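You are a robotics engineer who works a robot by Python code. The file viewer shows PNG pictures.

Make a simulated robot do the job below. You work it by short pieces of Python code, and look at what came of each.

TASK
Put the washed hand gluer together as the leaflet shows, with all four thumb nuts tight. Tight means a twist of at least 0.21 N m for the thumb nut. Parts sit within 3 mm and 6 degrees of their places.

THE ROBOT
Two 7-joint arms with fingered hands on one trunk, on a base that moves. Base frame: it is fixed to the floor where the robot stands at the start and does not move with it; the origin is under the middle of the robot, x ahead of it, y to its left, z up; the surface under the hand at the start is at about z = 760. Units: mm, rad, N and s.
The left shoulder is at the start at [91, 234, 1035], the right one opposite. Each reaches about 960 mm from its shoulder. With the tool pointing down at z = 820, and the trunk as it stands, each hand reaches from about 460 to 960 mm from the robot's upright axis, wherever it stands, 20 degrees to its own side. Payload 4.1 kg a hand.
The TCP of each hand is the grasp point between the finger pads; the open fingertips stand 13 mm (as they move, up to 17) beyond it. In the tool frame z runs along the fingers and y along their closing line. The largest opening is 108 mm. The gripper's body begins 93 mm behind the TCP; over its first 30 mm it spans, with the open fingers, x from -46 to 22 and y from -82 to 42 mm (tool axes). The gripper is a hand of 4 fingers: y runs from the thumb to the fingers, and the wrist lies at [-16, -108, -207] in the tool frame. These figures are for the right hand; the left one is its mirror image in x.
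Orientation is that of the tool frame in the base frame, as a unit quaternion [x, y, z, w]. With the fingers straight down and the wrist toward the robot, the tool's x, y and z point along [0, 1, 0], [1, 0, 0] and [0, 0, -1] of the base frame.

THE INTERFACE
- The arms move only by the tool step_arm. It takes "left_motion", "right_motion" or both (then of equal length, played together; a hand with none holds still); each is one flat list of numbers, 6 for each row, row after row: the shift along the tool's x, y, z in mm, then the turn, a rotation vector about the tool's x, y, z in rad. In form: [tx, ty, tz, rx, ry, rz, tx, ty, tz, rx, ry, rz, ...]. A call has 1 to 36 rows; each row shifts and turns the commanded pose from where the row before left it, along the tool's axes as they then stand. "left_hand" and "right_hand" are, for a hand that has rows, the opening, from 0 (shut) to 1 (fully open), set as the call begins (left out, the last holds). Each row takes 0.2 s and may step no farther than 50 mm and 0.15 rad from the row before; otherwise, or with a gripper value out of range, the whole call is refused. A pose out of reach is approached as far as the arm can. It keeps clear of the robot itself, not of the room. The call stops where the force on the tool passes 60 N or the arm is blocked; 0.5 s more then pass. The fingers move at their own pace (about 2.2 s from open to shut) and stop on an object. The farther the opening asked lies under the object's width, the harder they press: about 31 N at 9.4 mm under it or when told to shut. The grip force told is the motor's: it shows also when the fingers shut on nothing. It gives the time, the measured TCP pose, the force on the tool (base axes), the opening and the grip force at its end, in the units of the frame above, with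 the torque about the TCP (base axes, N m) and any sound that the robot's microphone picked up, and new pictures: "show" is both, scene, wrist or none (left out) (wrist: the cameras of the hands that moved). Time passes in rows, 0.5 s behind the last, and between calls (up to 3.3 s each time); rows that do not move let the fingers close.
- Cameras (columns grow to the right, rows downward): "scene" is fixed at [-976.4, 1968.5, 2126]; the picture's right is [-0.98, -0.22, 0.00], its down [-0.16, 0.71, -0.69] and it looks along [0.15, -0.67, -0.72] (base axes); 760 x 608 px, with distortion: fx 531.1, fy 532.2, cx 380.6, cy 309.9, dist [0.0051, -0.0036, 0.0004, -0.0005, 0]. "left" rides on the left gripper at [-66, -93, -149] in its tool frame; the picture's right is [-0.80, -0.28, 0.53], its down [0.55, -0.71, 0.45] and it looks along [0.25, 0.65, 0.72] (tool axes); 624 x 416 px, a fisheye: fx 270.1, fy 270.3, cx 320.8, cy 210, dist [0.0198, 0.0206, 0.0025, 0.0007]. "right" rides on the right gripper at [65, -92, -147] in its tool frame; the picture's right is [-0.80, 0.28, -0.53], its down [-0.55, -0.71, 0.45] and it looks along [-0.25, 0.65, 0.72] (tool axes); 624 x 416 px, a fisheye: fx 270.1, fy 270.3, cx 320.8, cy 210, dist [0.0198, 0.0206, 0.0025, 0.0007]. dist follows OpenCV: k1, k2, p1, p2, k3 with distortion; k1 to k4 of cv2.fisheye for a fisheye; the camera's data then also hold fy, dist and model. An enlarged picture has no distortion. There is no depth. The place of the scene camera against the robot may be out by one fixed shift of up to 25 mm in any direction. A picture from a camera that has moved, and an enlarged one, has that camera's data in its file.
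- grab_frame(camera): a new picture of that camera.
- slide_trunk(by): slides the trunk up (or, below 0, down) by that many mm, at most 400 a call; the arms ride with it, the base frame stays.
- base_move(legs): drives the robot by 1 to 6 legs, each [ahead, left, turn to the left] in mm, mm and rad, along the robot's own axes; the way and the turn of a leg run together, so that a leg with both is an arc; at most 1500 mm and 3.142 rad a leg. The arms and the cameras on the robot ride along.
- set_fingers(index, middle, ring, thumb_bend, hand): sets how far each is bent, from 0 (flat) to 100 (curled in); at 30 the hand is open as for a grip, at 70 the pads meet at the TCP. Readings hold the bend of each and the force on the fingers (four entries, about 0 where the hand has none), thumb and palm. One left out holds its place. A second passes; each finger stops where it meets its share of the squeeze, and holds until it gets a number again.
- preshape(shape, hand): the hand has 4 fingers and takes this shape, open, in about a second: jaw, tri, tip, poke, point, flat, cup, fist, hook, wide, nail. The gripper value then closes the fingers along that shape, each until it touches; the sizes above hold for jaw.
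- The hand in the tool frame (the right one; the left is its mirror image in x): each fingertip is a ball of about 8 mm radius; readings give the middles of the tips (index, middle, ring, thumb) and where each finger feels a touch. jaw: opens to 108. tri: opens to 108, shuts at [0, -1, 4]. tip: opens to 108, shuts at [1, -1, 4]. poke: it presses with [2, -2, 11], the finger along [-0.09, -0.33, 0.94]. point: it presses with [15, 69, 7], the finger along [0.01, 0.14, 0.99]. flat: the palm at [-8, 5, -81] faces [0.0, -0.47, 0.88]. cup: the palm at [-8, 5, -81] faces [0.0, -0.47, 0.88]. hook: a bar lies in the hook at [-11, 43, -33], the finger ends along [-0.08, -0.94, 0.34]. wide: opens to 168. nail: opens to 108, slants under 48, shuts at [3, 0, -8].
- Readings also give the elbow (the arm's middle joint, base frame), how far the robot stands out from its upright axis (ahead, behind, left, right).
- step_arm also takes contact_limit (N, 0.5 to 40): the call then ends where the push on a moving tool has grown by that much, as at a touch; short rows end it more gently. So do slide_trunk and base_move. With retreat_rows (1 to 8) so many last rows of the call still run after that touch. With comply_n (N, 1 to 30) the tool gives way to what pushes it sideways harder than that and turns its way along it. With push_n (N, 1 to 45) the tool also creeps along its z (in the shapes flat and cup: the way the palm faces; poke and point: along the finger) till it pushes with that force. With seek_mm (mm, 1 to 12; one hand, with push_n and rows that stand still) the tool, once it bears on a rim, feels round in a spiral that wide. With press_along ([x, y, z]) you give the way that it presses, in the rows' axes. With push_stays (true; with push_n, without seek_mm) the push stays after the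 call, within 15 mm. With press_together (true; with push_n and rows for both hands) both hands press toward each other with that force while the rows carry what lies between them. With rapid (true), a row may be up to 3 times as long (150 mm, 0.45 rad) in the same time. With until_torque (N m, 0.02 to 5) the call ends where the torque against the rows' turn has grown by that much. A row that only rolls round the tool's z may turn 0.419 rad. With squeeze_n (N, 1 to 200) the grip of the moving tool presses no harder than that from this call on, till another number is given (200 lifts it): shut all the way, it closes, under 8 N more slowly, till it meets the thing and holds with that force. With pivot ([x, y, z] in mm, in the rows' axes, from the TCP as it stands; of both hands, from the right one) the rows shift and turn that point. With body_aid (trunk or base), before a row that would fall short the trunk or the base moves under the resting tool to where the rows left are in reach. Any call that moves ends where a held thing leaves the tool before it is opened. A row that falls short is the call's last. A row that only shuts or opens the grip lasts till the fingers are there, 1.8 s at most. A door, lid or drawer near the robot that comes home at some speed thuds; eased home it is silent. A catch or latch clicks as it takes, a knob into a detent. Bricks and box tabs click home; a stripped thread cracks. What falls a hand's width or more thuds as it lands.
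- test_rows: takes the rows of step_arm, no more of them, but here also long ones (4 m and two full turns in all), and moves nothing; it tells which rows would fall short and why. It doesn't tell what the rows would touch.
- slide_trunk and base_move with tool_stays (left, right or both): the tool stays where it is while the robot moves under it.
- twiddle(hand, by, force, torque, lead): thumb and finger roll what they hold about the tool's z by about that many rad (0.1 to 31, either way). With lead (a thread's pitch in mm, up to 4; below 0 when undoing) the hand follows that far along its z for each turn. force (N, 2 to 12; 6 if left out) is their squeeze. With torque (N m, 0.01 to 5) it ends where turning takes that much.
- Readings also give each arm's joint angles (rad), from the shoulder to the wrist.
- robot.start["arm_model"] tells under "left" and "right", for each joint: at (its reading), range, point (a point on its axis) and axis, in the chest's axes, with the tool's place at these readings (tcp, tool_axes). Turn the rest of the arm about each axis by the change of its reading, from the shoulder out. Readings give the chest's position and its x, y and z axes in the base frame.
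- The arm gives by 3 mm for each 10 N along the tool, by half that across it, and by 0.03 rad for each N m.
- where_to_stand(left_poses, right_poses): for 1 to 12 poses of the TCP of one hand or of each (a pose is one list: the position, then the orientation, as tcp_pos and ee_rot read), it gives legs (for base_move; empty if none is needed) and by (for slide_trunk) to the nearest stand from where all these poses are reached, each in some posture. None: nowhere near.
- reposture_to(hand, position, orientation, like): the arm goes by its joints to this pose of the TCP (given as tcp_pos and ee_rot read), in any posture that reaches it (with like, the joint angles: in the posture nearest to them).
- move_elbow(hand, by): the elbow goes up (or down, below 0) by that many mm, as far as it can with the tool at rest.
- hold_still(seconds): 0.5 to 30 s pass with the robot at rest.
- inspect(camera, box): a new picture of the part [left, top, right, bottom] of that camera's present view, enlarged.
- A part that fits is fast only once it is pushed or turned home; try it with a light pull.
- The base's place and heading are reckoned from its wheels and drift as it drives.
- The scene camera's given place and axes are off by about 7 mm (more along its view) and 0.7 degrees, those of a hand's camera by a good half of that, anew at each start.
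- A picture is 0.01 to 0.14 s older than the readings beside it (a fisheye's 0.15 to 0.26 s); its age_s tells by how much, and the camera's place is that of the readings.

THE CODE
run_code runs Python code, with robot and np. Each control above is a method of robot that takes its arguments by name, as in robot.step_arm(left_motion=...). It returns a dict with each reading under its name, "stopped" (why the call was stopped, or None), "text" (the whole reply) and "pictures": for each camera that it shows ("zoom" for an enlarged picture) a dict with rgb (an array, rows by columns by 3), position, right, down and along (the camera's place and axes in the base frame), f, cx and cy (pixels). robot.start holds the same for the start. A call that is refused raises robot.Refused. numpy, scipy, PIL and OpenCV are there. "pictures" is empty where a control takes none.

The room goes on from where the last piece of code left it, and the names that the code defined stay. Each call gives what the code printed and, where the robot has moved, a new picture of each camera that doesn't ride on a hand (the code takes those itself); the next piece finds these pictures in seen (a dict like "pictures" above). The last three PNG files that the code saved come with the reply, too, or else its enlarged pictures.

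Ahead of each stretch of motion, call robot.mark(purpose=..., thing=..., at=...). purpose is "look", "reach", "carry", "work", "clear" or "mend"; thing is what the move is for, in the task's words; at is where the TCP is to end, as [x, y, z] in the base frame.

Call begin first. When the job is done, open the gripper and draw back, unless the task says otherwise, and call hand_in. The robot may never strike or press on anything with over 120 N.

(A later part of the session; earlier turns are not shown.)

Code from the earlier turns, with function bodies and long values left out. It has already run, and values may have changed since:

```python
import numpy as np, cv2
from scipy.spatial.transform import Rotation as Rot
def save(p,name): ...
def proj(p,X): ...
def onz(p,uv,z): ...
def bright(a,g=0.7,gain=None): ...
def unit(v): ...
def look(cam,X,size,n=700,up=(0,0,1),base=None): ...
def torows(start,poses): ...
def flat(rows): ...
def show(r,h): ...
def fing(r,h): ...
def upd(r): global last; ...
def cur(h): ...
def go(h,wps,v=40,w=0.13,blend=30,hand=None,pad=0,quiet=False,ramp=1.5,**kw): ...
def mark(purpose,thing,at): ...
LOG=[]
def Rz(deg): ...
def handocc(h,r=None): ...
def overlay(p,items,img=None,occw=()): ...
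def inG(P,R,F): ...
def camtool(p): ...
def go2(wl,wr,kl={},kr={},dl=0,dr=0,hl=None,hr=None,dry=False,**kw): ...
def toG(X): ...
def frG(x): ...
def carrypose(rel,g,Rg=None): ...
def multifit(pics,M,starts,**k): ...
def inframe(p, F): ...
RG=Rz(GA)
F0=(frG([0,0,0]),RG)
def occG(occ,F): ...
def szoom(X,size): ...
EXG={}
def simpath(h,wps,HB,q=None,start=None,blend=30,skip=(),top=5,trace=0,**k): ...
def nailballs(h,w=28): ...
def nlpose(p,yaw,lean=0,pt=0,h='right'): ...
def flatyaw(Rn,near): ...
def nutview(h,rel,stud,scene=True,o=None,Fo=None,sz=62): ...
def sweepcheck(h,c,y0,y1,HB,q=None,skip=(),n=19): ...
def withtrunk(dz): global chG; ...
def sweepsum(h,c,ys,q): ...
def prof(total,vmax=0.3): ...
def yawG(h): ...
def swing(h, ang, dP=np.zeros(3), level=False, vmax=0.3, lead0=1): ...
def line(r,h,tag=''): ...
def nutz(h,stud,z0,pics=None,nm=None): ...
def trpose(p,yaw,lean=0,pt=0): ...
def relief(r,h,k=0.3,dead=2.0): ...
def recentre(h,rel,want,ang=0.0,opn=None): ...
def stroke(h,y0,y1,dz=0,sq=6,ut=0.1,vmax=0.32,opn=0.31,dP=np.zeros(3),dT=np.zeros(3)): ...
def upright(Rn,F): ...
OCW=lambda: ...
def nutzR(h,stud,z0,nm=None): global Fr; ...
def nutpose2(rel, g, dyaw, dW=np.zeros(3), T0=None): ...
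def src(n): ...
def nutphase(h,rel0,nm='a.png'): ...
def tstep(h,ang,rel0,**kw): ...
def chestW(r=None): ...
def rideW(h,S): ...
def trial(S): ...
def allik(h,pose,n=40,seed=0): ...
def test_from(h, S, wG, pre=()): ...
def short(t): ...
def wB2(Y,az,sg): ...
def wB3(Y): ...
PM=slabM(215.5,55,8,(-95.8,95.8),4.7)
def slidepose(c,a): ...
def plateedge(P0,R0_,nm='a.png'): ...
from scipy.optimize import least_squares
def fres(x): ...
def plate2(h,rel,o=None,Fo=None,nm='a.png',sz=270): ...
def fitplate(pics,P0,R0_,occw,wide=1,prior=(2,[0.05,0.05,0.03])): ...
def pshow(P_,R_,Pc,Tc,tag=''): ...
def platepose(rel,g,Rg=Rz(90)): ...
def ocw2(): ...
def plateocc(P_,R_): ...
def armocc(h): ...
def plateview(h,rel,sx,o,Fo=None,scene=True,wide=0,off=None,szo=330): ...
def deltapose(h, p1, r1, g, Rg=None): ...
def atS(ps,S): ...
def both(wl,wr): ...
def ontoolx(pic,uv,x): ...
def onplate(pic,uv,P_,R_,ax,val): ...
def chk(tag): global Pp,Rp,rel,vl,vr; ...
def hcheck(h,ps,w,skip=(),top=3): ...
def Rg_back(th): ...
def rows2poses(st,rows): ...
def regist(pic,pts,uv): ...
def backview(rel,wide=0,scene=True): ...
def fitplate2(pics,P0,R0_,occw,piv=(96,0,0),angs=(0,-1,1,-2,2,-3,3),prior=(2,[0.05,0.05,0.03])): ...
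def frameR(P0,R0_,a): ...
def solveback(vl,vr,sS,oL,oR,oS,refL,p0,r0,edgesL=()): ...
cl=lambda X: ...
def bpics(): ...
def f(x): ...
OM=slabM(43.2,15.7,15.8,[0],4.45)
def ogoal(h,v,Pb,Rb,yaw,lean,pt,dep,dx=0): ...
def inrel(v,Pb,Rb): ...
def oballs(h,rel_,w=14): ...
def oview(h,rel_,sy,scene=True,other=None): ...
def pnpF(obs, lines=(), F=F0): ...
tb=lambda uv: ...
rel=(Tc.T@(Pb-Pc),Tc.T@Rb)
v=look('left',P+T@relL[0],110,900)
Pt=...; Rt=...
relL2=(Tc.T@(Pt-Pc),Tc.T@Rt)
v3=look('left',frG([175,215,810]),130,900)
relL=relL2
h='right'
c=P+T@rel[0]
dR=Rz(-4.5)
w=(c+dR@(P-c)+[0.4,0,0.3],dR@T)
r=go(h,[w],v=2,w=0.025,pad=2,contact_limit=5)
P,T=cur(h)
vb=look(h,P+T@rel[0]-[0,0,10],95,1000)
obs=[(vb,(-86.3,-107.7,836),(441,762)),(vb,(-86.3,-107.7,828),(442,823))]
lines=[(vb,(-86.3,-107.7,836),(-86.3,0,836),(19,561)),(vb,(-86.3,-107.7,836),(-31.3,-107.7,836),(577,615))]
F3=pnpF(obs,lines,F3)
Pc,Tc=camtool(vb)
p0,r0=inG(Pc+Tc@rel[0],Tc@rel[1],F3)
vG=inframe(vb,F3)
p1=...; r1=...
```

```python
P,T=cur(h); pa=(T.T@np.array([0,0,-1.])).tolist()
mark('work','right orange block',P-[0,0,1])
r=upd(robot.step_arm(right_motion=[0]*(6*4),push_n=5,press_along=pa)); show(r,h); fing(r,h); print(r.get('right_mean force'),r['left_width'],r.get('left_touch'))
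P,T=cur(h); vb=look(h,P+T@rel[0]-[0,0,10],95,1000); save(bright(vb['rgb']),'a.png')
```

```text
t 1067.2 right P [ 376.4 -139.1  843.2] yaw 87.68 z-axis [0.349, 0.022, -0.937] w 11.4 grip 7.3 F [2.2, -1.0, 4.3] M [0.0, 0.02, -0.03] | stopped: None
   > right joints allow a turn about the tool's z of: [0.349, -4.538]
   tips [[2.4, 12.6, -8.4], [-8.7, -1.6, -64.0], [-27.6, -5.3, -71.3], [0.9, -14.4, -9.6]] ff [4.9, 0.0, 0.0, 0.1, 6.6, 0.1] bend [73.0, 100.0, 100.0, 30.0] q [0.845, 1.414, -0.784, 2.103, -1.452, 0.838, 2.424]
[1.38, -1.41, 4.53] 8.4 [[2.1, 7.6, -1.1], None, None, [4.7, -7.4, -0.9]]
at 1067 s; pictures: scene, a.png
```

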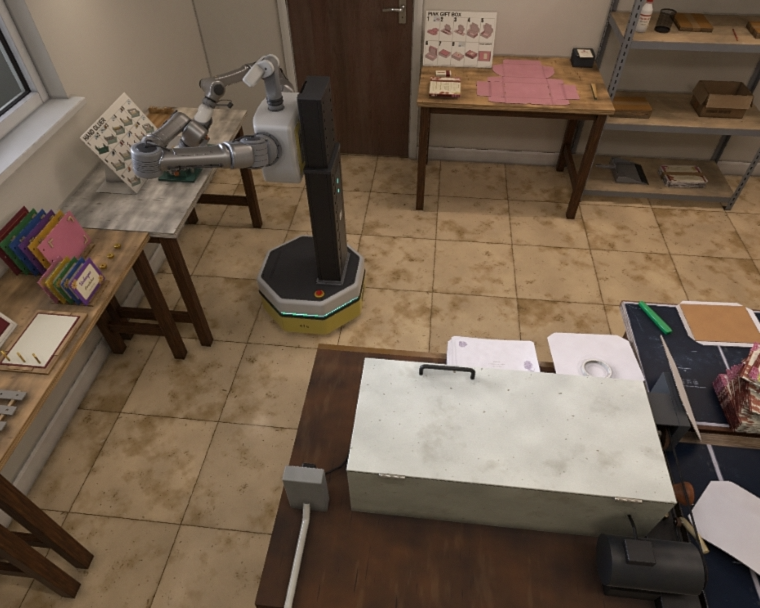

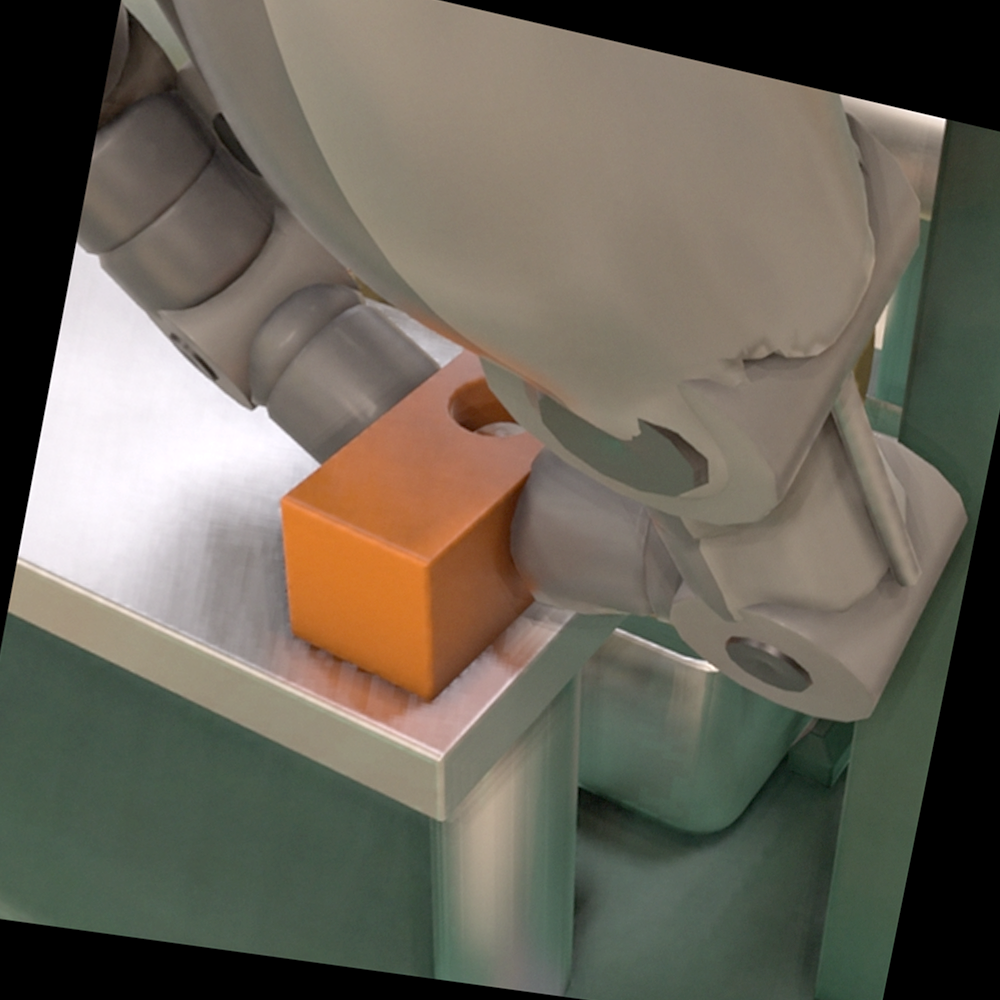

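```python
r=upd(robot.step_arm(right_motion=[0]*(6*4),push_n=8,press_along=pa)); show(r,h); fing(r,h); print(r.get('right_mean force'),r.get('right_touch'),r['left_width'],r.get('left_touch'))
P,T=cur(h); vb=look(h,P+T@rel[0]-[0,0,10],95,1000); save(bright(vb['rgb']),'a.png')
```

```text
t 1068.5 right P [ 376.5 -139.2  843.2] yaw 87.79 z-axis [0.351, 0.023, -0.936] w 11.5 grip 7.1 F [2.0, -2.0, 7.7] M [0.04, 0.04, 0.02] | stopped: None
   > right joints allow a turn about the tool's z of: [0.349, -4.538]
   tips [[2.4, 12.6, -8.4], [-8.7, -1.6, -64.0], [-27.6, -5.3, -71.3], [0.9, -14.4, -9.6]] ff [9.3, 0.0, 0.0, 0.0, 7.3, 0.1] bend [73.0, 100.0, 100.0, 30.0] q [0.841, 1.414, -0.782, 2.103, -1.45, 0.836, 2.423]
[1.85, -2.17, 7.06] [[2.1, 8.3, -0.7], None, None, [-0.9, -9.0, -2.8]] 8.4 [[2.7, 8.2, -1.0], None, None, [3.8, -8.2, -1.4]]
at 1068 s; pictures: scene, a.png
```

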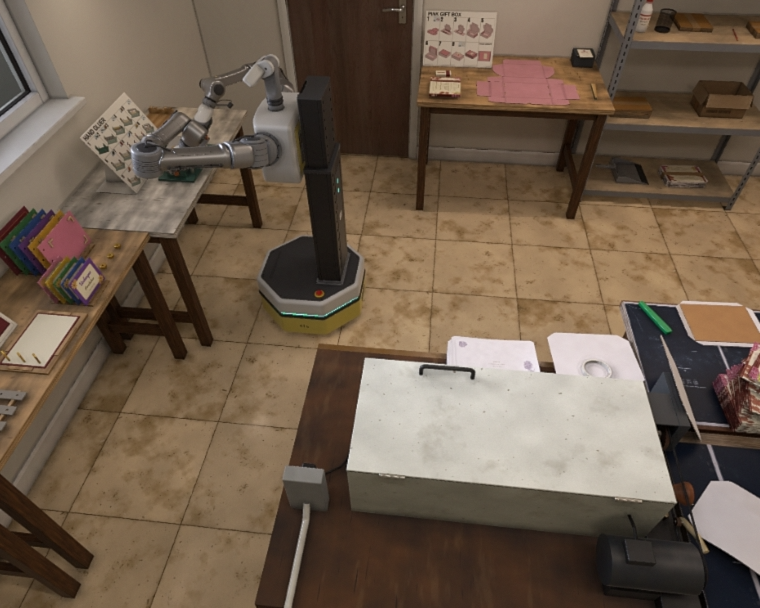

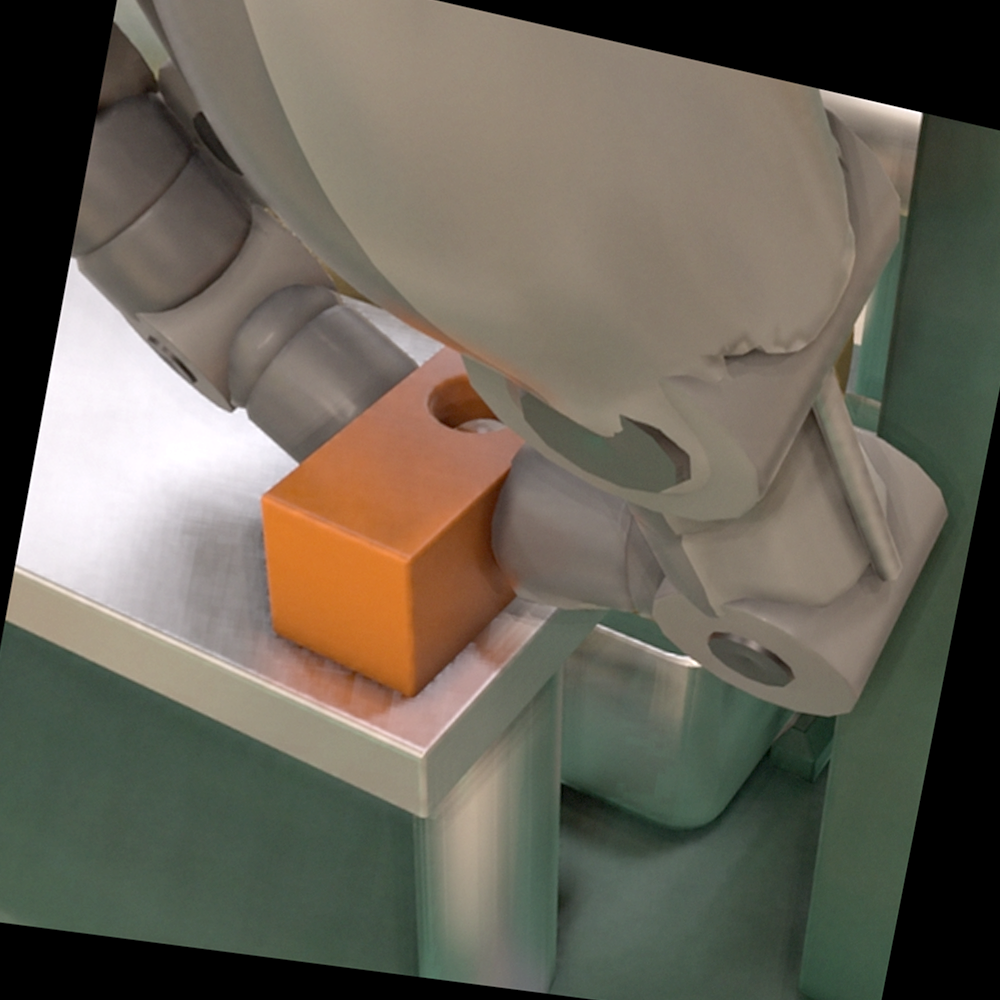

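```python
P,T=cur(h)
mark('work','right orange block',P+[0,0,3])
rows=np.zeros((4,6)); rows[:2,:3]=T.T@np.array([0,0,1.2])
r=upd(robot.step_arm(right_motion=flat(rows))); show(r,h); fing(r,h); print(r.get('right_mean force'),r.get('right_touch'),r['left_width'],r.get('left_touch'))
P,T=cur(h); vb=look(h,P+T@rel[0]-[0,0,10],95,1000); save(bright(vb['rgb']),'a.png')
```

```text
t 1069.8 right P [ 376.6 -139.2  843.4] yaw 87.79 z-axis [0.349, 0.023, -0.937] w 10.9 grip 7.0 F [-0.6, -2.2, 4.1] M [-0.02, 0.02, 0.01] | stopped: None
   > right joints allow a turn about the tool's z of: [0.349, -4.538]
   tips [[2.4, 12.6, -8.4], [-8.7, -1.6, -64.0], [-27.6, -5.3, -71.3], [0.9, -14.4, -9.6]] ff [7.2, 0.1, 0.1, 0.0, 6.5, 0.0] bend [72.0, 100.0, 100.0, 30.0] q [0.843, 1.412, -0.782, 2.101, -1.449, 0.84, 2.421]
[-0.68, -1.81, 3.47] [[2.5, 8.4, -1.7], None, None, [-0.8, -9.4, -3.9]] 8.4 [[2.0, 8.1, -0.9], None, None, [3.9, -8.2, -1.0]]
at 1070 s; pictures: scene, a.png
```

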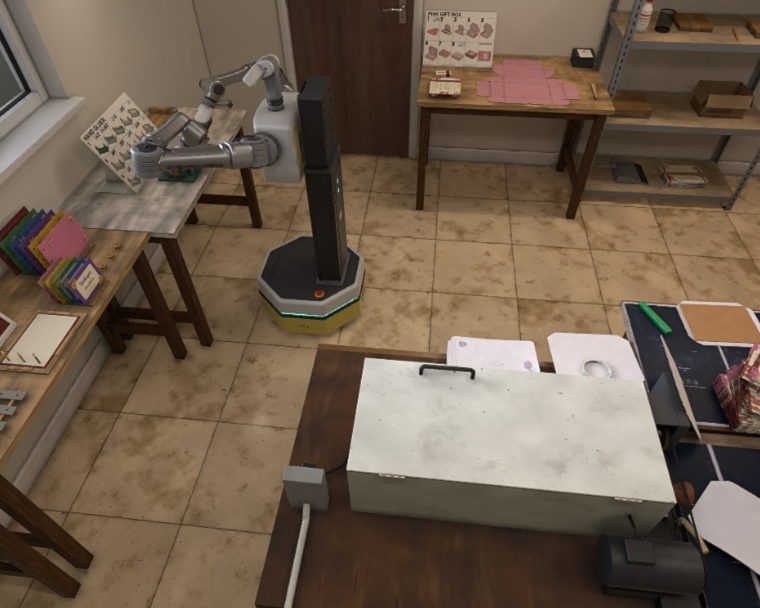

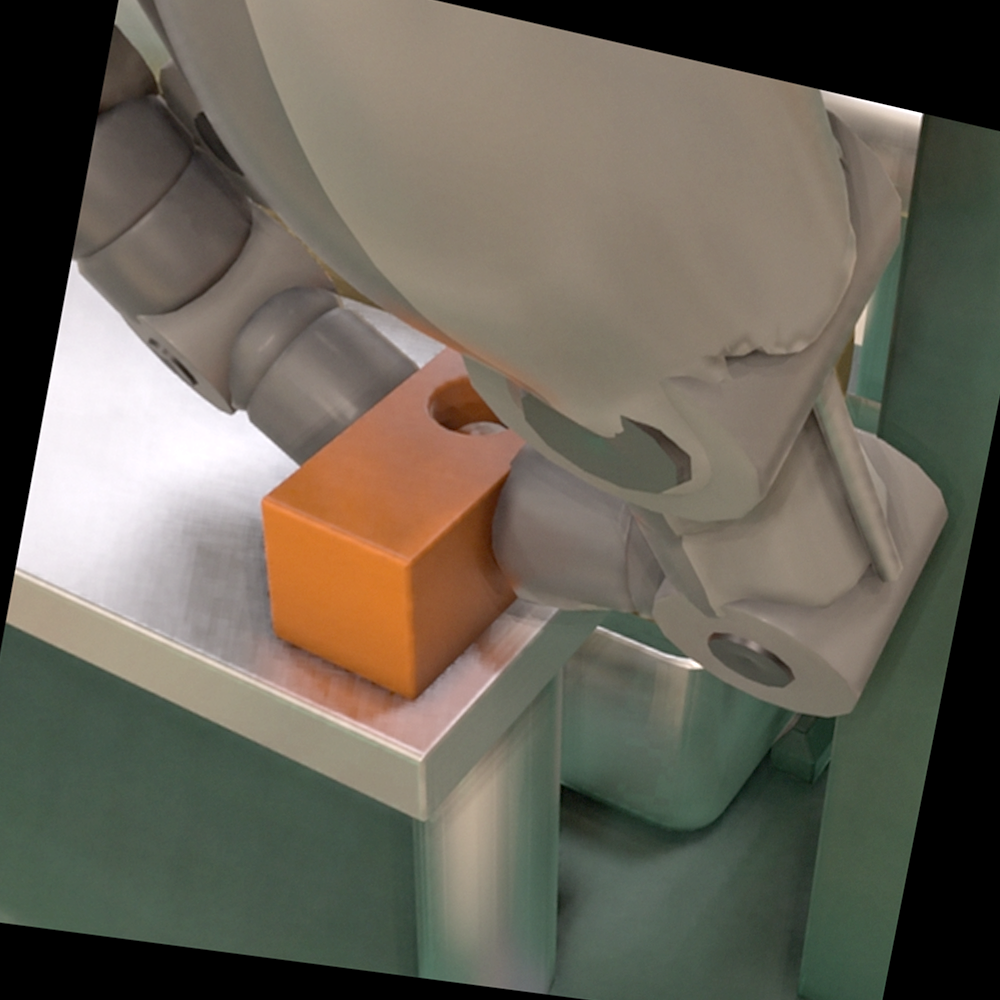

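```python
P,T=cur(h)
rows=np.zeros((5,6)); rows[:3,:3]=T.T@np.array([0,-0.5,5.5])/3
r=upd(robot.step_arm(right_motion=flat(rows))); show(r,h); fing(r,h); print(r.get('right_mean force'),r.get('right_touch'),r['left_width'],r.get('left_touch'))
P,T=cur(h); vb=look(h,P+T@rel[0]-[0,0,10],95,1000); save(bright(vb['rgb']),'a.png')
```

```text
t 1071.3 right P [ 376.  -139.4  847.4] yaw 87.68 z-axis [0.349, 0.022, -0.937] w 10.7 grip 7.5 F [1.5, -0.5, -1.9] M [0.02, -0.01, 0.02] | stopped: None
   > right joints allow a turn about the tool's z of: [0.349, -4.538]
   tips [[2.9, 11.0, -7.3], [-8.7, -1.6, -64.0], [-27.6, -5.3, -71.3], [0.9, -14.4, -9.6]] ff [4.2, 0.0, 0.1, 0.0, 5.5, 0.1] bend [72.0, 100.0, 100.0, 30.0] q [0.85, 1.417, -0.777, 2.101, -1.442, 0.846, 2.423]
[-0.07, -1.39, -0.63] [[-0.8, 7.7, -4.2], None, None, [-1.1, -8.4, -1.8]] 8.4 [[1.9, 8.3, -0.9], None, None, [3.2, -8.6, -0.8]]
at 1071 s; pictures: scene, a.png
```

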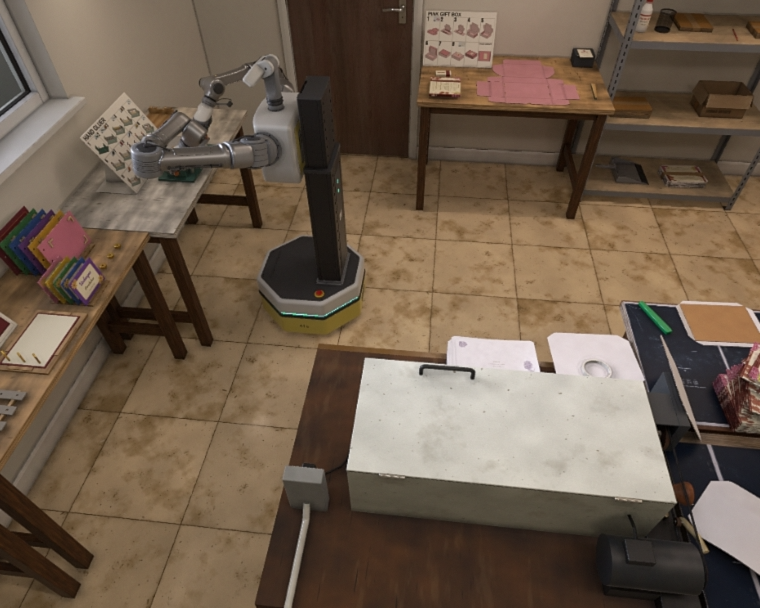

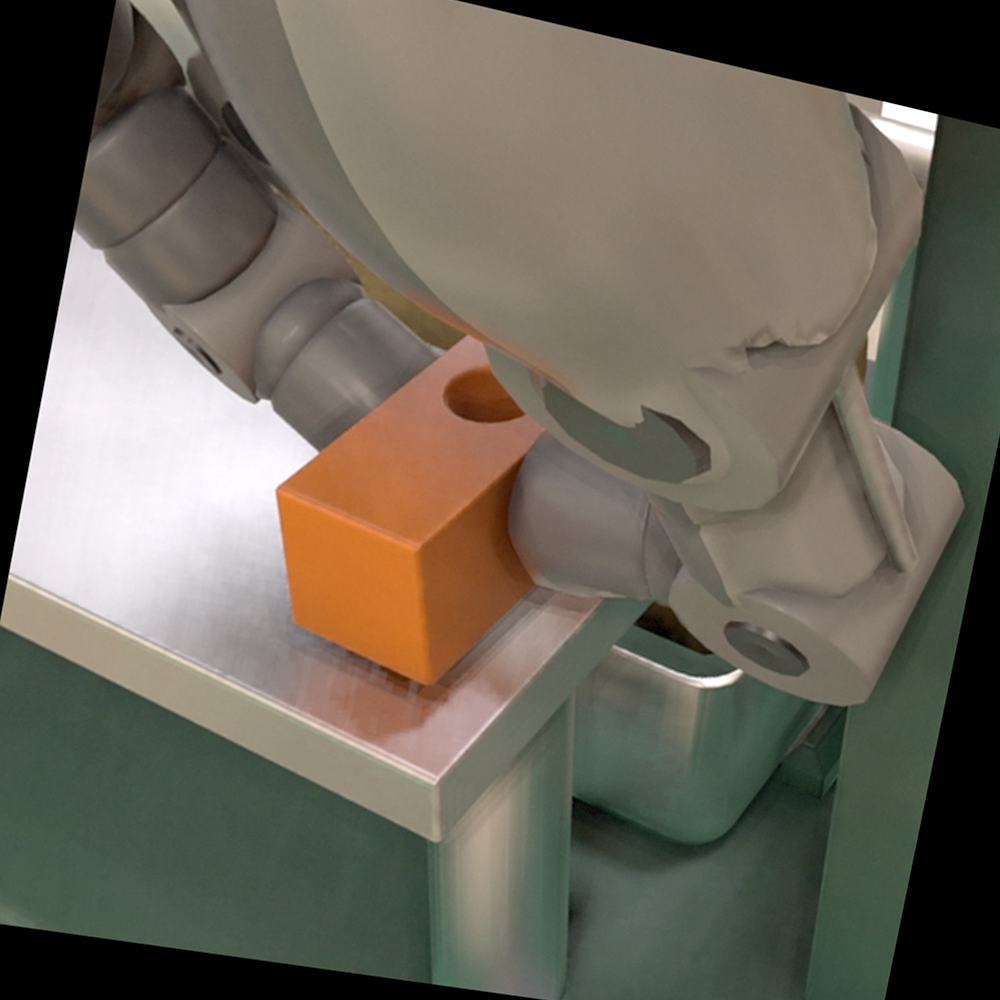

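```python
obs=[(vb,(-86.3,-107.7,836),(437,781)),(vb,(-86.3,-107.7,828),(438,841))]
lines=[(vb,(-86.3,-107.7,836),(-86.3,0,836),(10,575)),(vb,(-86.3,-107.7,836),(-31.3,-107.7,836),(605,598))]
F3=pnpF(obs,lines,F3); vG=inframe(vb,F3)
def fitblock(vG,uv,sg,p0):
    def f(x):
        R=Rot.from_rotvec(np.radians(x[3:])).as_matrix(); X=x[:3]+(np.array(sg,float)*[21.6,7.85,15.8])@R.T
        return np.r_[(proj(vG,X)-np.array(uv,float)).ravel(),(x[:3]-p0)*0.3]
    so=least_squares(f,np.r_[p0,0,0,0]); print('block',np.round(so.x[:3],2),'rot xyz',np.round(so.x[3:],1),'res',np.round(so.fun[:-3],1)); return so.x
x=fitblock(vG,[(276,489),(418,547),(428,686),(294,622),(492,394)],[(-1,1,0),(-1,-1,0),(-1,-1,-1),(-1,1,-1),(0,0,0)],np.array([-58.8,-95.8,856]))
p1,r1=multifit([vG],OM,[(x[:3],Rot.from_rotvec(np.radians(x[3:])).as_matrix())],prior=(1.0,0.05),search=2,depth=1,occw=occG(handocc(h),F0))
print(np.round(p1,2),'tilt',np.round(np.degrees(r1[:2,2]),1),'yaw %.1f'%np.degrees(np.arctan2(r1[1,0],r1[0,0])))
```

```text
shift [ 0.27  0.88 -0.07] [-0.05 -0.02  0.09] res [-0.8  0.4  0.   0.2 -1.1 -0.5]
block [-61.96 -97.72 860.35] rot xyz [-2.3 -0.6 -2.2] res [-0.3 -1.9 -0.4  1.1  1.2 -0.4  0.2  0.2 -0.7  1. ]
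best inliers 136/159
[-62.18 -97.71 860.51] tilt [-1.6  2.4] yaw -2.3
at 1071 s; pictures: none, as the robot has not moved
```

```python
P,T=cur(h); c=P+T@np.array([1.5,0,-8.3]); dR=RG@Rz(1.3)@Rot.from_euler('x',1.2,degrees=True).as_matrix()@RG.T
w=(c+dR@(P-c)+[0,-0.6,-6.0],dR@T)
mark('work','right orange block',w[0])
r=go(h,[w],v=1.5,w=0.02,pad=2,contact_limit=5); fing(r,h); print(r.get('right_mean force'),r.get('right_touch'),r['left_width'],r.get('left_touch'))
P,T=cur(h); vb=look(h,P+T@rel[0]-[0,0,10],95,1000); save(bright(vb['rgb']),'a.png')
```

```text
t 1073.4 right P [ 376.5 -138.9  843.5] yaw 88.77 z-axis [0.34, 0.045, -0.94] w 10.8 grip 6.7 F [-0.6, -2.2, 3.4] M [0.02, 0.06, 0.02] | stopped: None
   > right joints allow a turn about the tool's z of: [0.349, -4.538]
   rows 8 err [0.53 0.85 2.11] [-3.8  6.9 -3.1]
   tips [[2.9, 11.0, -7.3], [-8.7, -1.6, -64.0], [-27.6, -5.3, -71.3], [0.9, -14.4, -9.6]] ff [7.4, 0.0, 0.1, 0.0, 6.6, 0.0] bend [72.0, 100.0, 100.0, 30.0] q [0.822, 1.414, -0.771, 2.089, -1.407, 0.827, 2.368]
[-0.14, -1.95, 2.0] [[1.2, 8.7, -1.7], None, None, [-1.8, -8.5, -2.2]] 8.4 [[1.4, 8.4, -1.4], None, None, [3.8, -8.5, -1.4]]
at 1073 s; pictures: scene, a.png
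```

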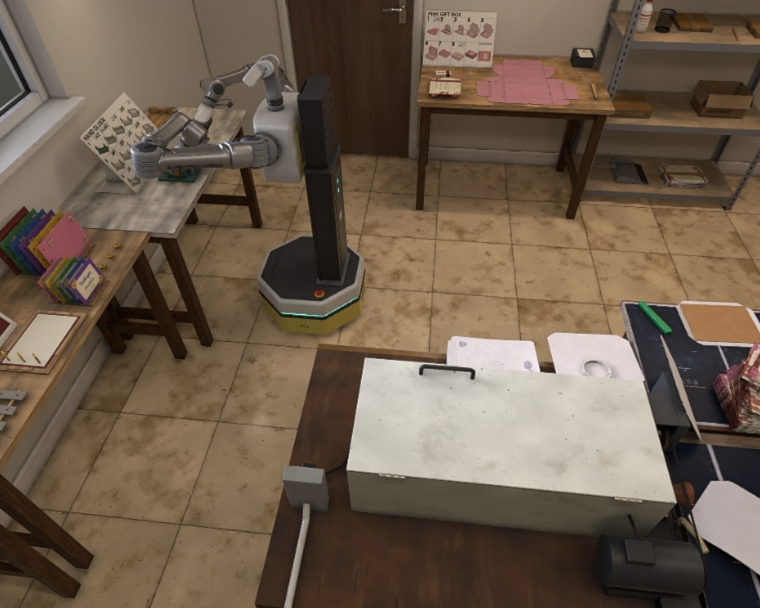

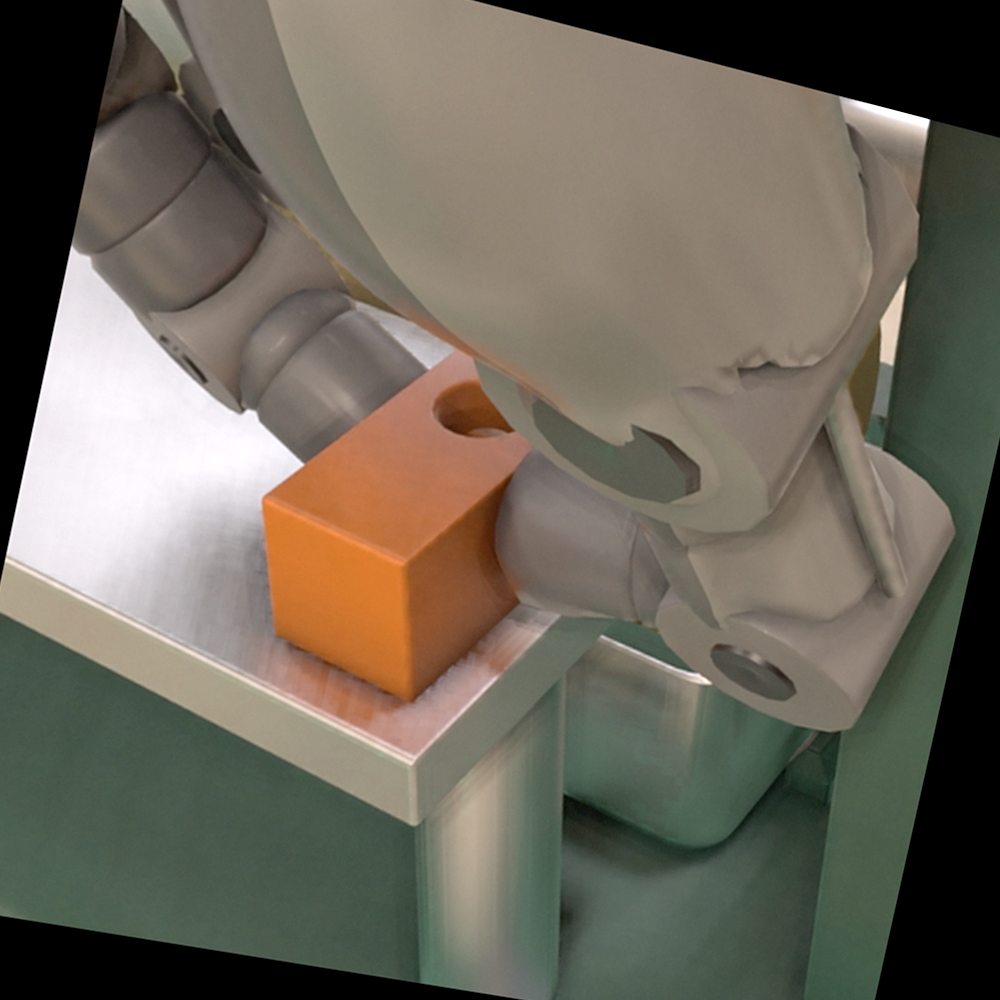

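```python
obs=[(vb,(-86.3,-107.7,836),(414,762)),(vb,(-86.3,-107.7,828),(415,826))]
lines=[(vb,(-86.3,-107.7,836),(-86.3,0,836),(8,557)),(vb,(-86.3,-107.7,836),(-31.3,-107.7,836),(562,615))]
F3=pnpF(obs,lines,F3); vG=inframe(vb,F3)
x=fitblock(vG,[(262,499),(405,563),(411,702),(276,634),(481,408)],[(-1,1,0),(-1,-1,0),(-1,-1,-1),(-1,1,-1),(0,0,0)],np.array([-58.8,-95.8,852]))
P,T=cur(h)
mark('mend','right orange block',P+[0,0,3])
rows=np.zeros((4,6)); rows[2:4,:3]=T.T@np.array([0,0.3,5.0])/2
r=upd(robot.step_arm(right_motion=flat(rows),right_hand=0.19)); show(r,h); fing(r,h)
P,T=cur(h); vb=look(h,P+T@rel[0]-[0,0,10],95,1000); save(bright(vb['rgb']),'a.png')
```

```text
shift [-2.41 -0.49  1.29] [ 0.04  0.01 -0.04] res [-0.6 -0.   0.8 -0.7  0.7 -0.2]
block [-61.5  -97.65 855.37] rot xyz [-0.4 -0.5 -0.9] res [-0.4 -1.1 -0.2  0.7  1.  -0.4  0.  -0.1 -0.4  0.9]
t 1075.5 right P [ 375.2 -139.3  846.6] yaw 88.77 z-axis [0.34, 0.045, -0.94] w 20.9 grip 0.0 F [-0.7, 0.8, -0.4] M [0.02, 0.01, 0.0] | stopped: None
   > right joints allow a turn about the tool's z of: [0.349, -4.538]
   tips [[1.8, 17.0, -7.4], [-10.4, -4.2, -57.6], [-27.0, -5.8, -64.7], [0.7, -18.8, -9.3]] ff [0.0, 0.1, 0.0, 0.1, 0.1, 0.1] bend [71.0, 97.0, 98.0, 31.0] q [0.827, 1.415, -0.77, 2.091, -1.405, 0.833, 2.374]
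at 1075 s; pictures: scene, a.png
```

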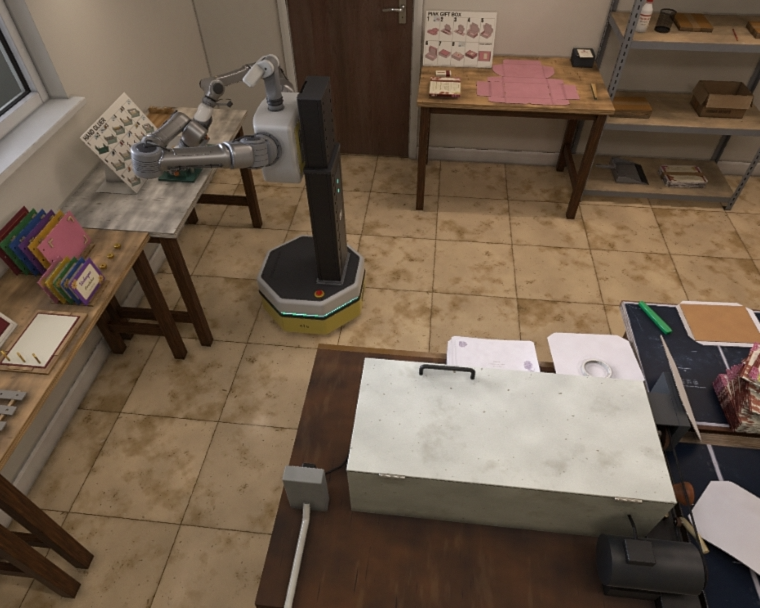

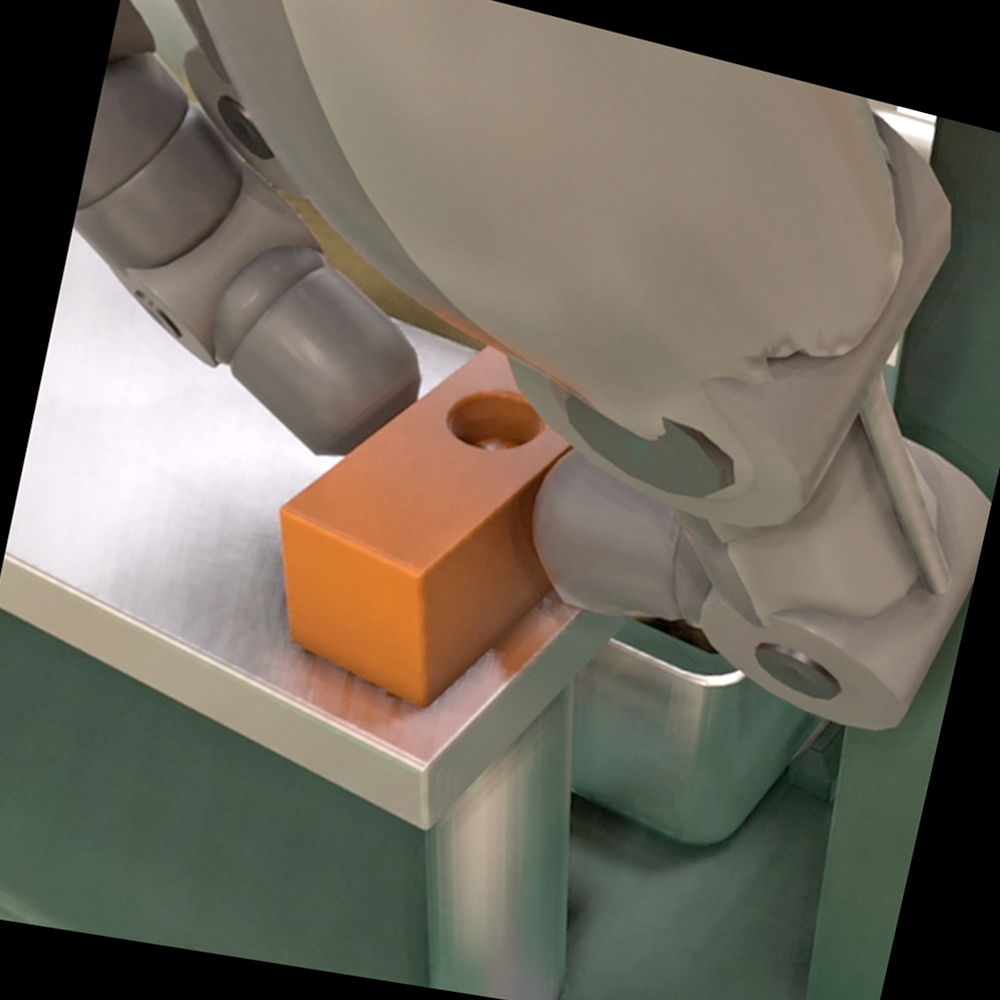

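```python
r=upd(robot.step_arm(right_motion=[0]*6,right_hand=0.0,squeeze_n=10)); show(r,h); fing(r,h); print(r.get('right_touch'))
P,T=cur(h); pa=(T.T@np.array([0,0,-1.])).tolist()
mark('work','right orange block',P-[0,0,2])
r=upd(robot.step_arm(right_motion=[0]*(6*4),push_n=6,press_along=pa)); show(r,h); fing(r,h); print(r.get('right_mean force'),r.get('right_touch'),r['left_width'],r.get('left_touch'))
P,T=cur(h); vb=look(h,P+T@rel[0]-[0,0,10],95,1000); save(bright(vb['rgb']),'a.png')
```

```text
t 1076.8 right P [ 375.4 -139.6  846.5] yaw 88.77 z-axis [0.34, 0.045, -0.94] w 11.5 grip 10.5 F [0.4, -0.4, 0.8] M [0.02, 0.0, -0.01] | stopped: None
   > right joints allow a turn about the tool's z of: [0.349, -4.538]
   tips [[2.8, 12.2, -7.9], [-9.9, -4.5, -56.8], [-26.9, -6.8, -65.5], [1.0, -15.5, -8.7]] ff [7.9, 0.0, 0.0, 0.1, 9.0, 0.0] bend [72.0, 97.0, 98.0, 29.0] q [0.827, 1.415, -0.77, 2.091, -1.405, 0.833, 2.372]
[[2.3, 7.4, -8.3], None, None, [2.0, -8.6, -9.1]]
t 1078.1 right P [ 376.7 -138.8  846.6] yaw 88.68 z-axis [0.344, 0.047, -0.938] w 12.0 grip 9.4 F [0.3, -3.1, 7.0] M [0.01, 0.03, -0.01] | stopped: None
   > right joints allow a turn about the tool's z of: [0.349, -4.538]
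   > heard: snap
   tips [[2.8, 12.2, -7.9], [-9.6, -2.6, -63.2], [-26.6, -4.7, -70.8], [0.3, -14.6, -9.4]] ff [9.0, 0.0, 0.1, 0.0, 10.8, 0.0] bend [72.0, 100.0, 100.0, 29.0] q [0.824, 1.414, -0.77, 2.089, -1.405, 0.829, 2.368]
[0.96, -1.97, 4.86] [[2.4, 7.1, -8.2], None, None, [1.6, -9.5, -9.1]] 8.4 [[1.2, 7.7, -0.3], None, None, [4.9, -8.4, -1.2]]
at 1078 s; pictures: scene, a.png
```

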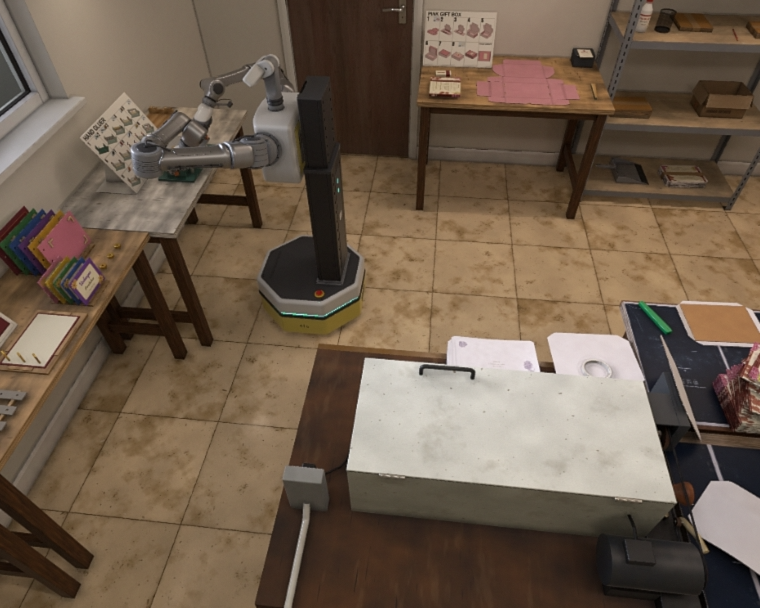

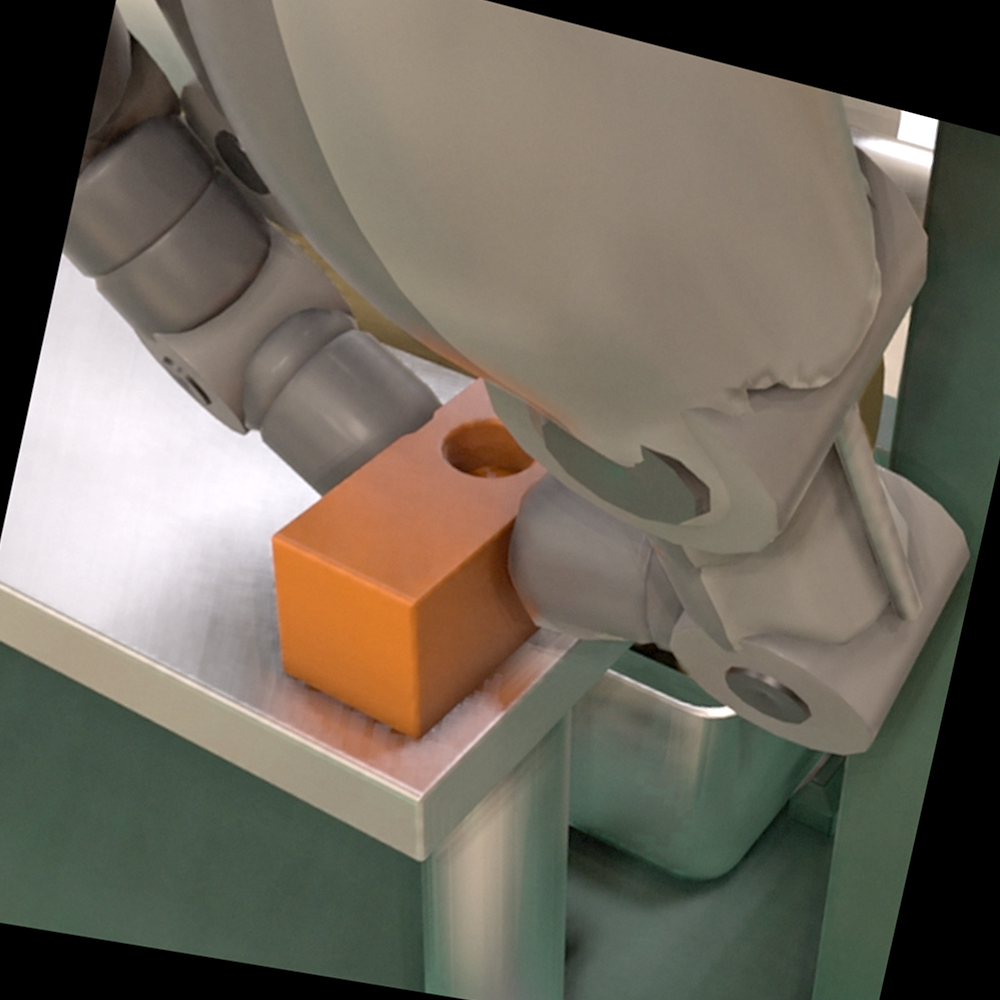

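```python
obs=[(vb,(-86.3,-107.7,836),(420,797)),(vb,(-86.3,-107.7,828),(421,860))]
lines=[(vb,(-86.3,-107.7,836),(-86.3,0,836),(0,583)),(vb,(-86.3,-107.7,836),(-31.3,-107.7,836),(580,640))]
F3=pnpF(obs,lines,F3); vG=inframe(vb,F3)
x=fitblock(vG,[(273,537),(412,602),(418,740),(283,673),(490,447)],[(-1,1,0),(-1,-1,0),(-1,-1,-1),(-1,1,-1),(0,0,0)],np.array([-58.8,-95.8,852]))
p1,r1=multifit([vG],OM,[(x[:3],Rot.from_rotvec(np.radians(x[3:])).as_matrix())],prior=(1.0,0.05),search=2,depth=1,occw=occG(handocc(h),F0))
print(np.round(p1,2),'tilt',np.round(np.degrees(r1[:2,2]),1),'yaw %.1f'%np.degrees(np.arctan2(r1[1,0],r1[0,0])))
EXG['orangeR']=(np.array([-58.8,-95.8,844.]),np.eye(3),np.array([22,8,8.])); EXG.pop('orangeL',None)
P,T=cur('right'); print(toG(P))
# right hand: up, back and out to where its camera sees the left pin
wr=[(P+RG@[-3,0,28],T),nlpose([-110,-110,900],85,20,0,'right'),nlpose([-140,-200,930],75,20,0,'right')]
simpath('right',wr,nailballs('right',22),skip=('orangeR','plateR','pin-1-1'),blend=25)
Pe,Te=wr[-1]; cp=Pe+Te@[65,-92,-147]; d=frG([-58.8,95.8,855])-cp; print('cam',np.round(toG(cp)),'dist',np.linalg.norm(d),'in cam',np.round([(Te@[-0.80,0.28,-0.53])@unit(d),(Te@[-0.55,-0.71,0.45])@unit(d),(Te@[-0.25,0.65,0.72])@unit(d)],2))
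wl2=[carrypose(relL,[-125,170,890],Rz(160)),carrypose(relL,[-105,100,890],Rz(180)),carrypose(relL,[-60,95.8,874],Rz(180))]
ql=simpath('left',wl2,oballs('left',relL),skip=('table',),blend=40)
simpath('left',[carrypose(relL,[-58.8,95.8,852],Rz(180))],oballs('left',relL),q=ql,start=wl2[-1],skip=('plateR','pin-1+1'))
go2(wl2,wr,kl=dict(v=20,w=0.09,blend=40),kr=dict(v=25,blend=25),dry=True)
print(np.round(RG.T@wl2[-1][1],2))
```

```text
shift [ 0.12 -0.67 -1.14] [-0.02  0.02  0.01] res [-0.4  0.9  0.7  0.1 -0.6  0.8]
block [-62.29 -98.47 856.07] rot xyz [-0.7  0.  -1.1] res [-2.2 -1.   0.7  0.4  1.   0.2  1.  -1.3 -0.6  1.8]
best inliers 127/166
[-62.39 -98.62 856.29] tilt [-1.4  0.3] yaw -1.8
[-53.53 -96.54 842.07]
clear [(8.1, 'nRF', 33, [-54, -97, 842]), (10.9, 'post-1-1', 35, [-54, -97, 842]), (11.9, 'barR', 33, [-54, -97, 842]), (16.9, 'steel', 25, [-54, -97, 842]), (21.6, 'stud-1-1', 33, [-54, -97, 842])] margin 0.25 err 0.0 [ 0.63  2.07 -0.74  2.27 -0.79  0.61  1.93]
cam [-268. -261. 1038.] dist 452.3711749678545 in cam [ 0.07 -0.37  0.93]
clear [(7.5, 'pin-1+1', 63, [-59, 96, 862]), (10.1, 'post-1+1', 3, [-59, 96, 862]), (13.4, 'barL', 4, [-59, 96, 862]), (15.9, 'nLF', 6, [-59, 96, 862]), (20.5, 'plateR', 65, [-59, 96, 862])] margin 0.00 err 3.5 [ 1.83  0.36 -1.51  1.62 -1.54  1.98  0.15]
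clear [(8.9, 'post-1+1', 3, [-58, 96, 840]), (13.4, 'barL', 4, [-59, 96, 862]), (15.9, 'nLF', 6, [-59, 96, 862]), (19.3, 'steel', 61, [-58, 96, 840]), (24.2, 'stud-1+1', 4, [-59, 96, 862])] margin 0.02 err 0.0 [ 1.8   0.34 -1.54  1.62 -1.57  1.96  0.17]
15 every row is in reach
left fingertips at the last pose, as now bent (base frame): [[344.0, 76.0, 872.0], [317.0, 58.0, 922.0], [298.0, 51.0, 923.0], [345.0, 50.0, 873.0]]
right fingertips at the last pose, as now bent (base frame): [[298.0, -227.0, 930.0], [289.0, -241.0, 985.0], [302.0, -245.0, 999.0], [296.0, -253.0, 931.0]]
[[-0.95 -0.06  0.31]
 [-0.06  1.    0.  ]
 [-0.31 -0.02 -0.95]]
at 1078 s; pictures: scene
```

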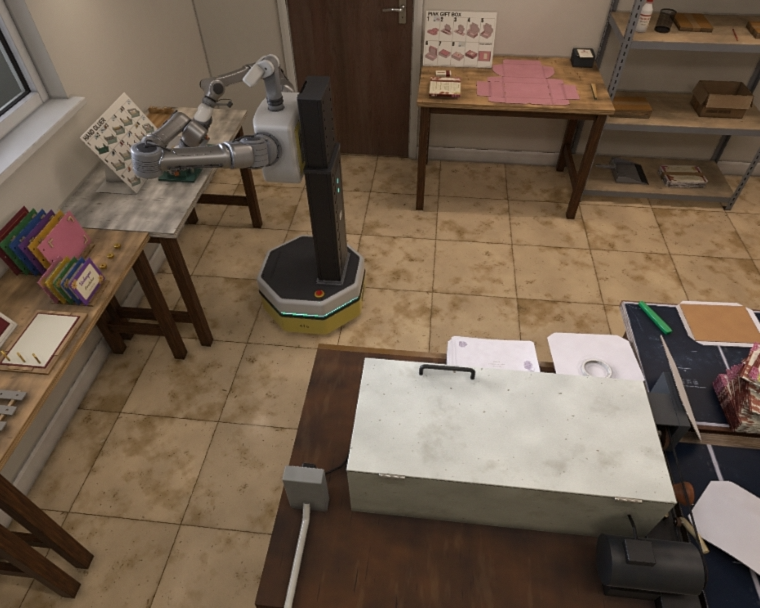

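```python
P,T=cur('right')
wr=[(P+RG@[-3,0,30],T),nlpose([-110,-110,900],80,20,0,'right'),nlpose([-130,-190,925],45,10,0,'right')]
simpath('right',wr,nailballs('right',22),skip=('orangeR','plateR','pin-1-1'),blend=25)
Pe,Te=wr[-1]; cp=Pe+Te@[65,-92,-147]; d=frG([-58.8,95.8,855])-cp; print('cam',np.round(toG(cp)),'dist',np.linalg.norm(d),'in cam',np.round([(Te@[-0.80,0.28,-0.53])@unit(d),(Te@[-0.55,-0.71,0.45])@unit(d),(Te@[-0.25,0.65,0.72])@unit(d)],2))
print(short(robot.test_rows(right_motion=flat(torows(cur('right'),wr)))['text']))
mark('clear','right orange block',wr[-1][0])
rows=np.zeros((3,6)); rows[0,:3]=T.T@np.array([0,-0.5,1.5])
r=upd(robot.step_arm(right_motion=flat(rows),right_hand=0.21)); show(r,'right'); fing(r,'right')
assert r['right_width']>19 and not r['stopped']
P,T=cur('right'); wr[0]=(P+RG@[-3,0,30],T)
mark('carry','left orange block',wl2[-1][0])
r=go2(wl2,wr,kl=dict(v=18,w=0.08,blend=40,ramp=3),kr=dict(v=22,blend=25,ramp=3),dl=1)
fing(r,'left'); print(r.get('left_touch'))
h='left'; rel=relL
P,T=cur(h); vb=look(h,P+T@rel[0]-[0,0,16],110,1000); save(bright(vb['rgb']),'a.png')
vr=look('right',frG([-58.8,95.8,855]),130,1000); save(bright(vr['rgb']),'b.png')
sS=szoom(frG([-60,95,860]),160); save(sS['rgb'],'c.png')
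```

```text
clear [(8.1, 'nRF', 33, [-54, -97, 842]), (10.9, 'post-1-1', 35, [-54, -97, 842]), (11.9, 'barR', 33, [-54, -97, 842]), (16.9, 'steel', 25, [-54, -97, 842]), (21.6, 'stud-1-1', 33, [-54, -97, 842])] margin 0.00 err 0.7 [ 0.83  1.91 -0.7   2.27 -1.33  0.81  3.  ]
cam [-257. -193. 1050.] dist 401.23242458334033 in cam [-0.19 -0.54  0.82]
every row is in reach
t 1079.2 right P [ 375.9 -138.8  843.3] yaw 88.75 z-axis [0.342, 0.043, -0.939] w 22.3 grip 0.1 F [0.4, -0.6, -0.5] M [0.0, 0.02, 0.03] | stopped: None
   > right joints allow a turn about the tool's z of: [0.349, -4.538]
   tips [[3.1, 18.1, -7.3], [-9.5, -3.6, -62.4], [-27.4, -5.6, -70.0], [-0.7, -20.2, -9.5]] ff [0.0, 0.0, 0.1, 0.1, 0.0, 0.0] bend [71.0, 100.0, 100.0, 30.0] q [0.822, 1.414, -0.771, 2.091, -1.408, 0.829, 2.37]
t 1083.7 left P [350.2  53.  863.6] yaw 99.02 z-axis [0.312, 0.038, -0.949] w 8.5 grip 6.6 F [0.6, -0.7, -0.1] M [0.02, 0.03, 0.01] | stopped: None
   > left joints allow a turn about the tool's z of: [4.363, -3.316]
   > right joints allow a turn about the tool's z of: [0.0, -2.967]
   rows 20 err [-0.32  1.14 -2.45] [ 5.2  1.3 -5.3]
t 1083.7 right P [ 313.4 -241.6  922. ] yaw 51.16 z-axis [0.138, -0.106, -0.985] w 22.7 grip 0.0 F [0.8, -0.8, -0.3] M [0.0, 0.0, 0.0] | stopped: None
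   > left joints allow a turn about the tool's z of: [4.363, -3.316]
   > right joints allow a turn about the tool's z of: [0.0, -2.967]
   rows 20 err [ 1.02 -0.3   0.5 ] [ 2.8 -2.6  0.5]
   tips [[-2.5, 11.9, -6.5], [9.1, -2.5, -64.4], [26.6, -5.0, -70.8], [-1.0, -13.6, -9.2]] ff [5.9, 0.0, 0.0, 0.0, 5.9, 0.0] bend [72.0, 100.0, 100.0, 29.0] q [2.056, 0.349, -1.782, 1.639, -1.346, 1.719, 0.122]
[[2.1, 7.6, -1.1], None, None, [3.6, -7.8, -0.7]]
at 1084 s; pictures: scene, a.png, b.png, c.png
```

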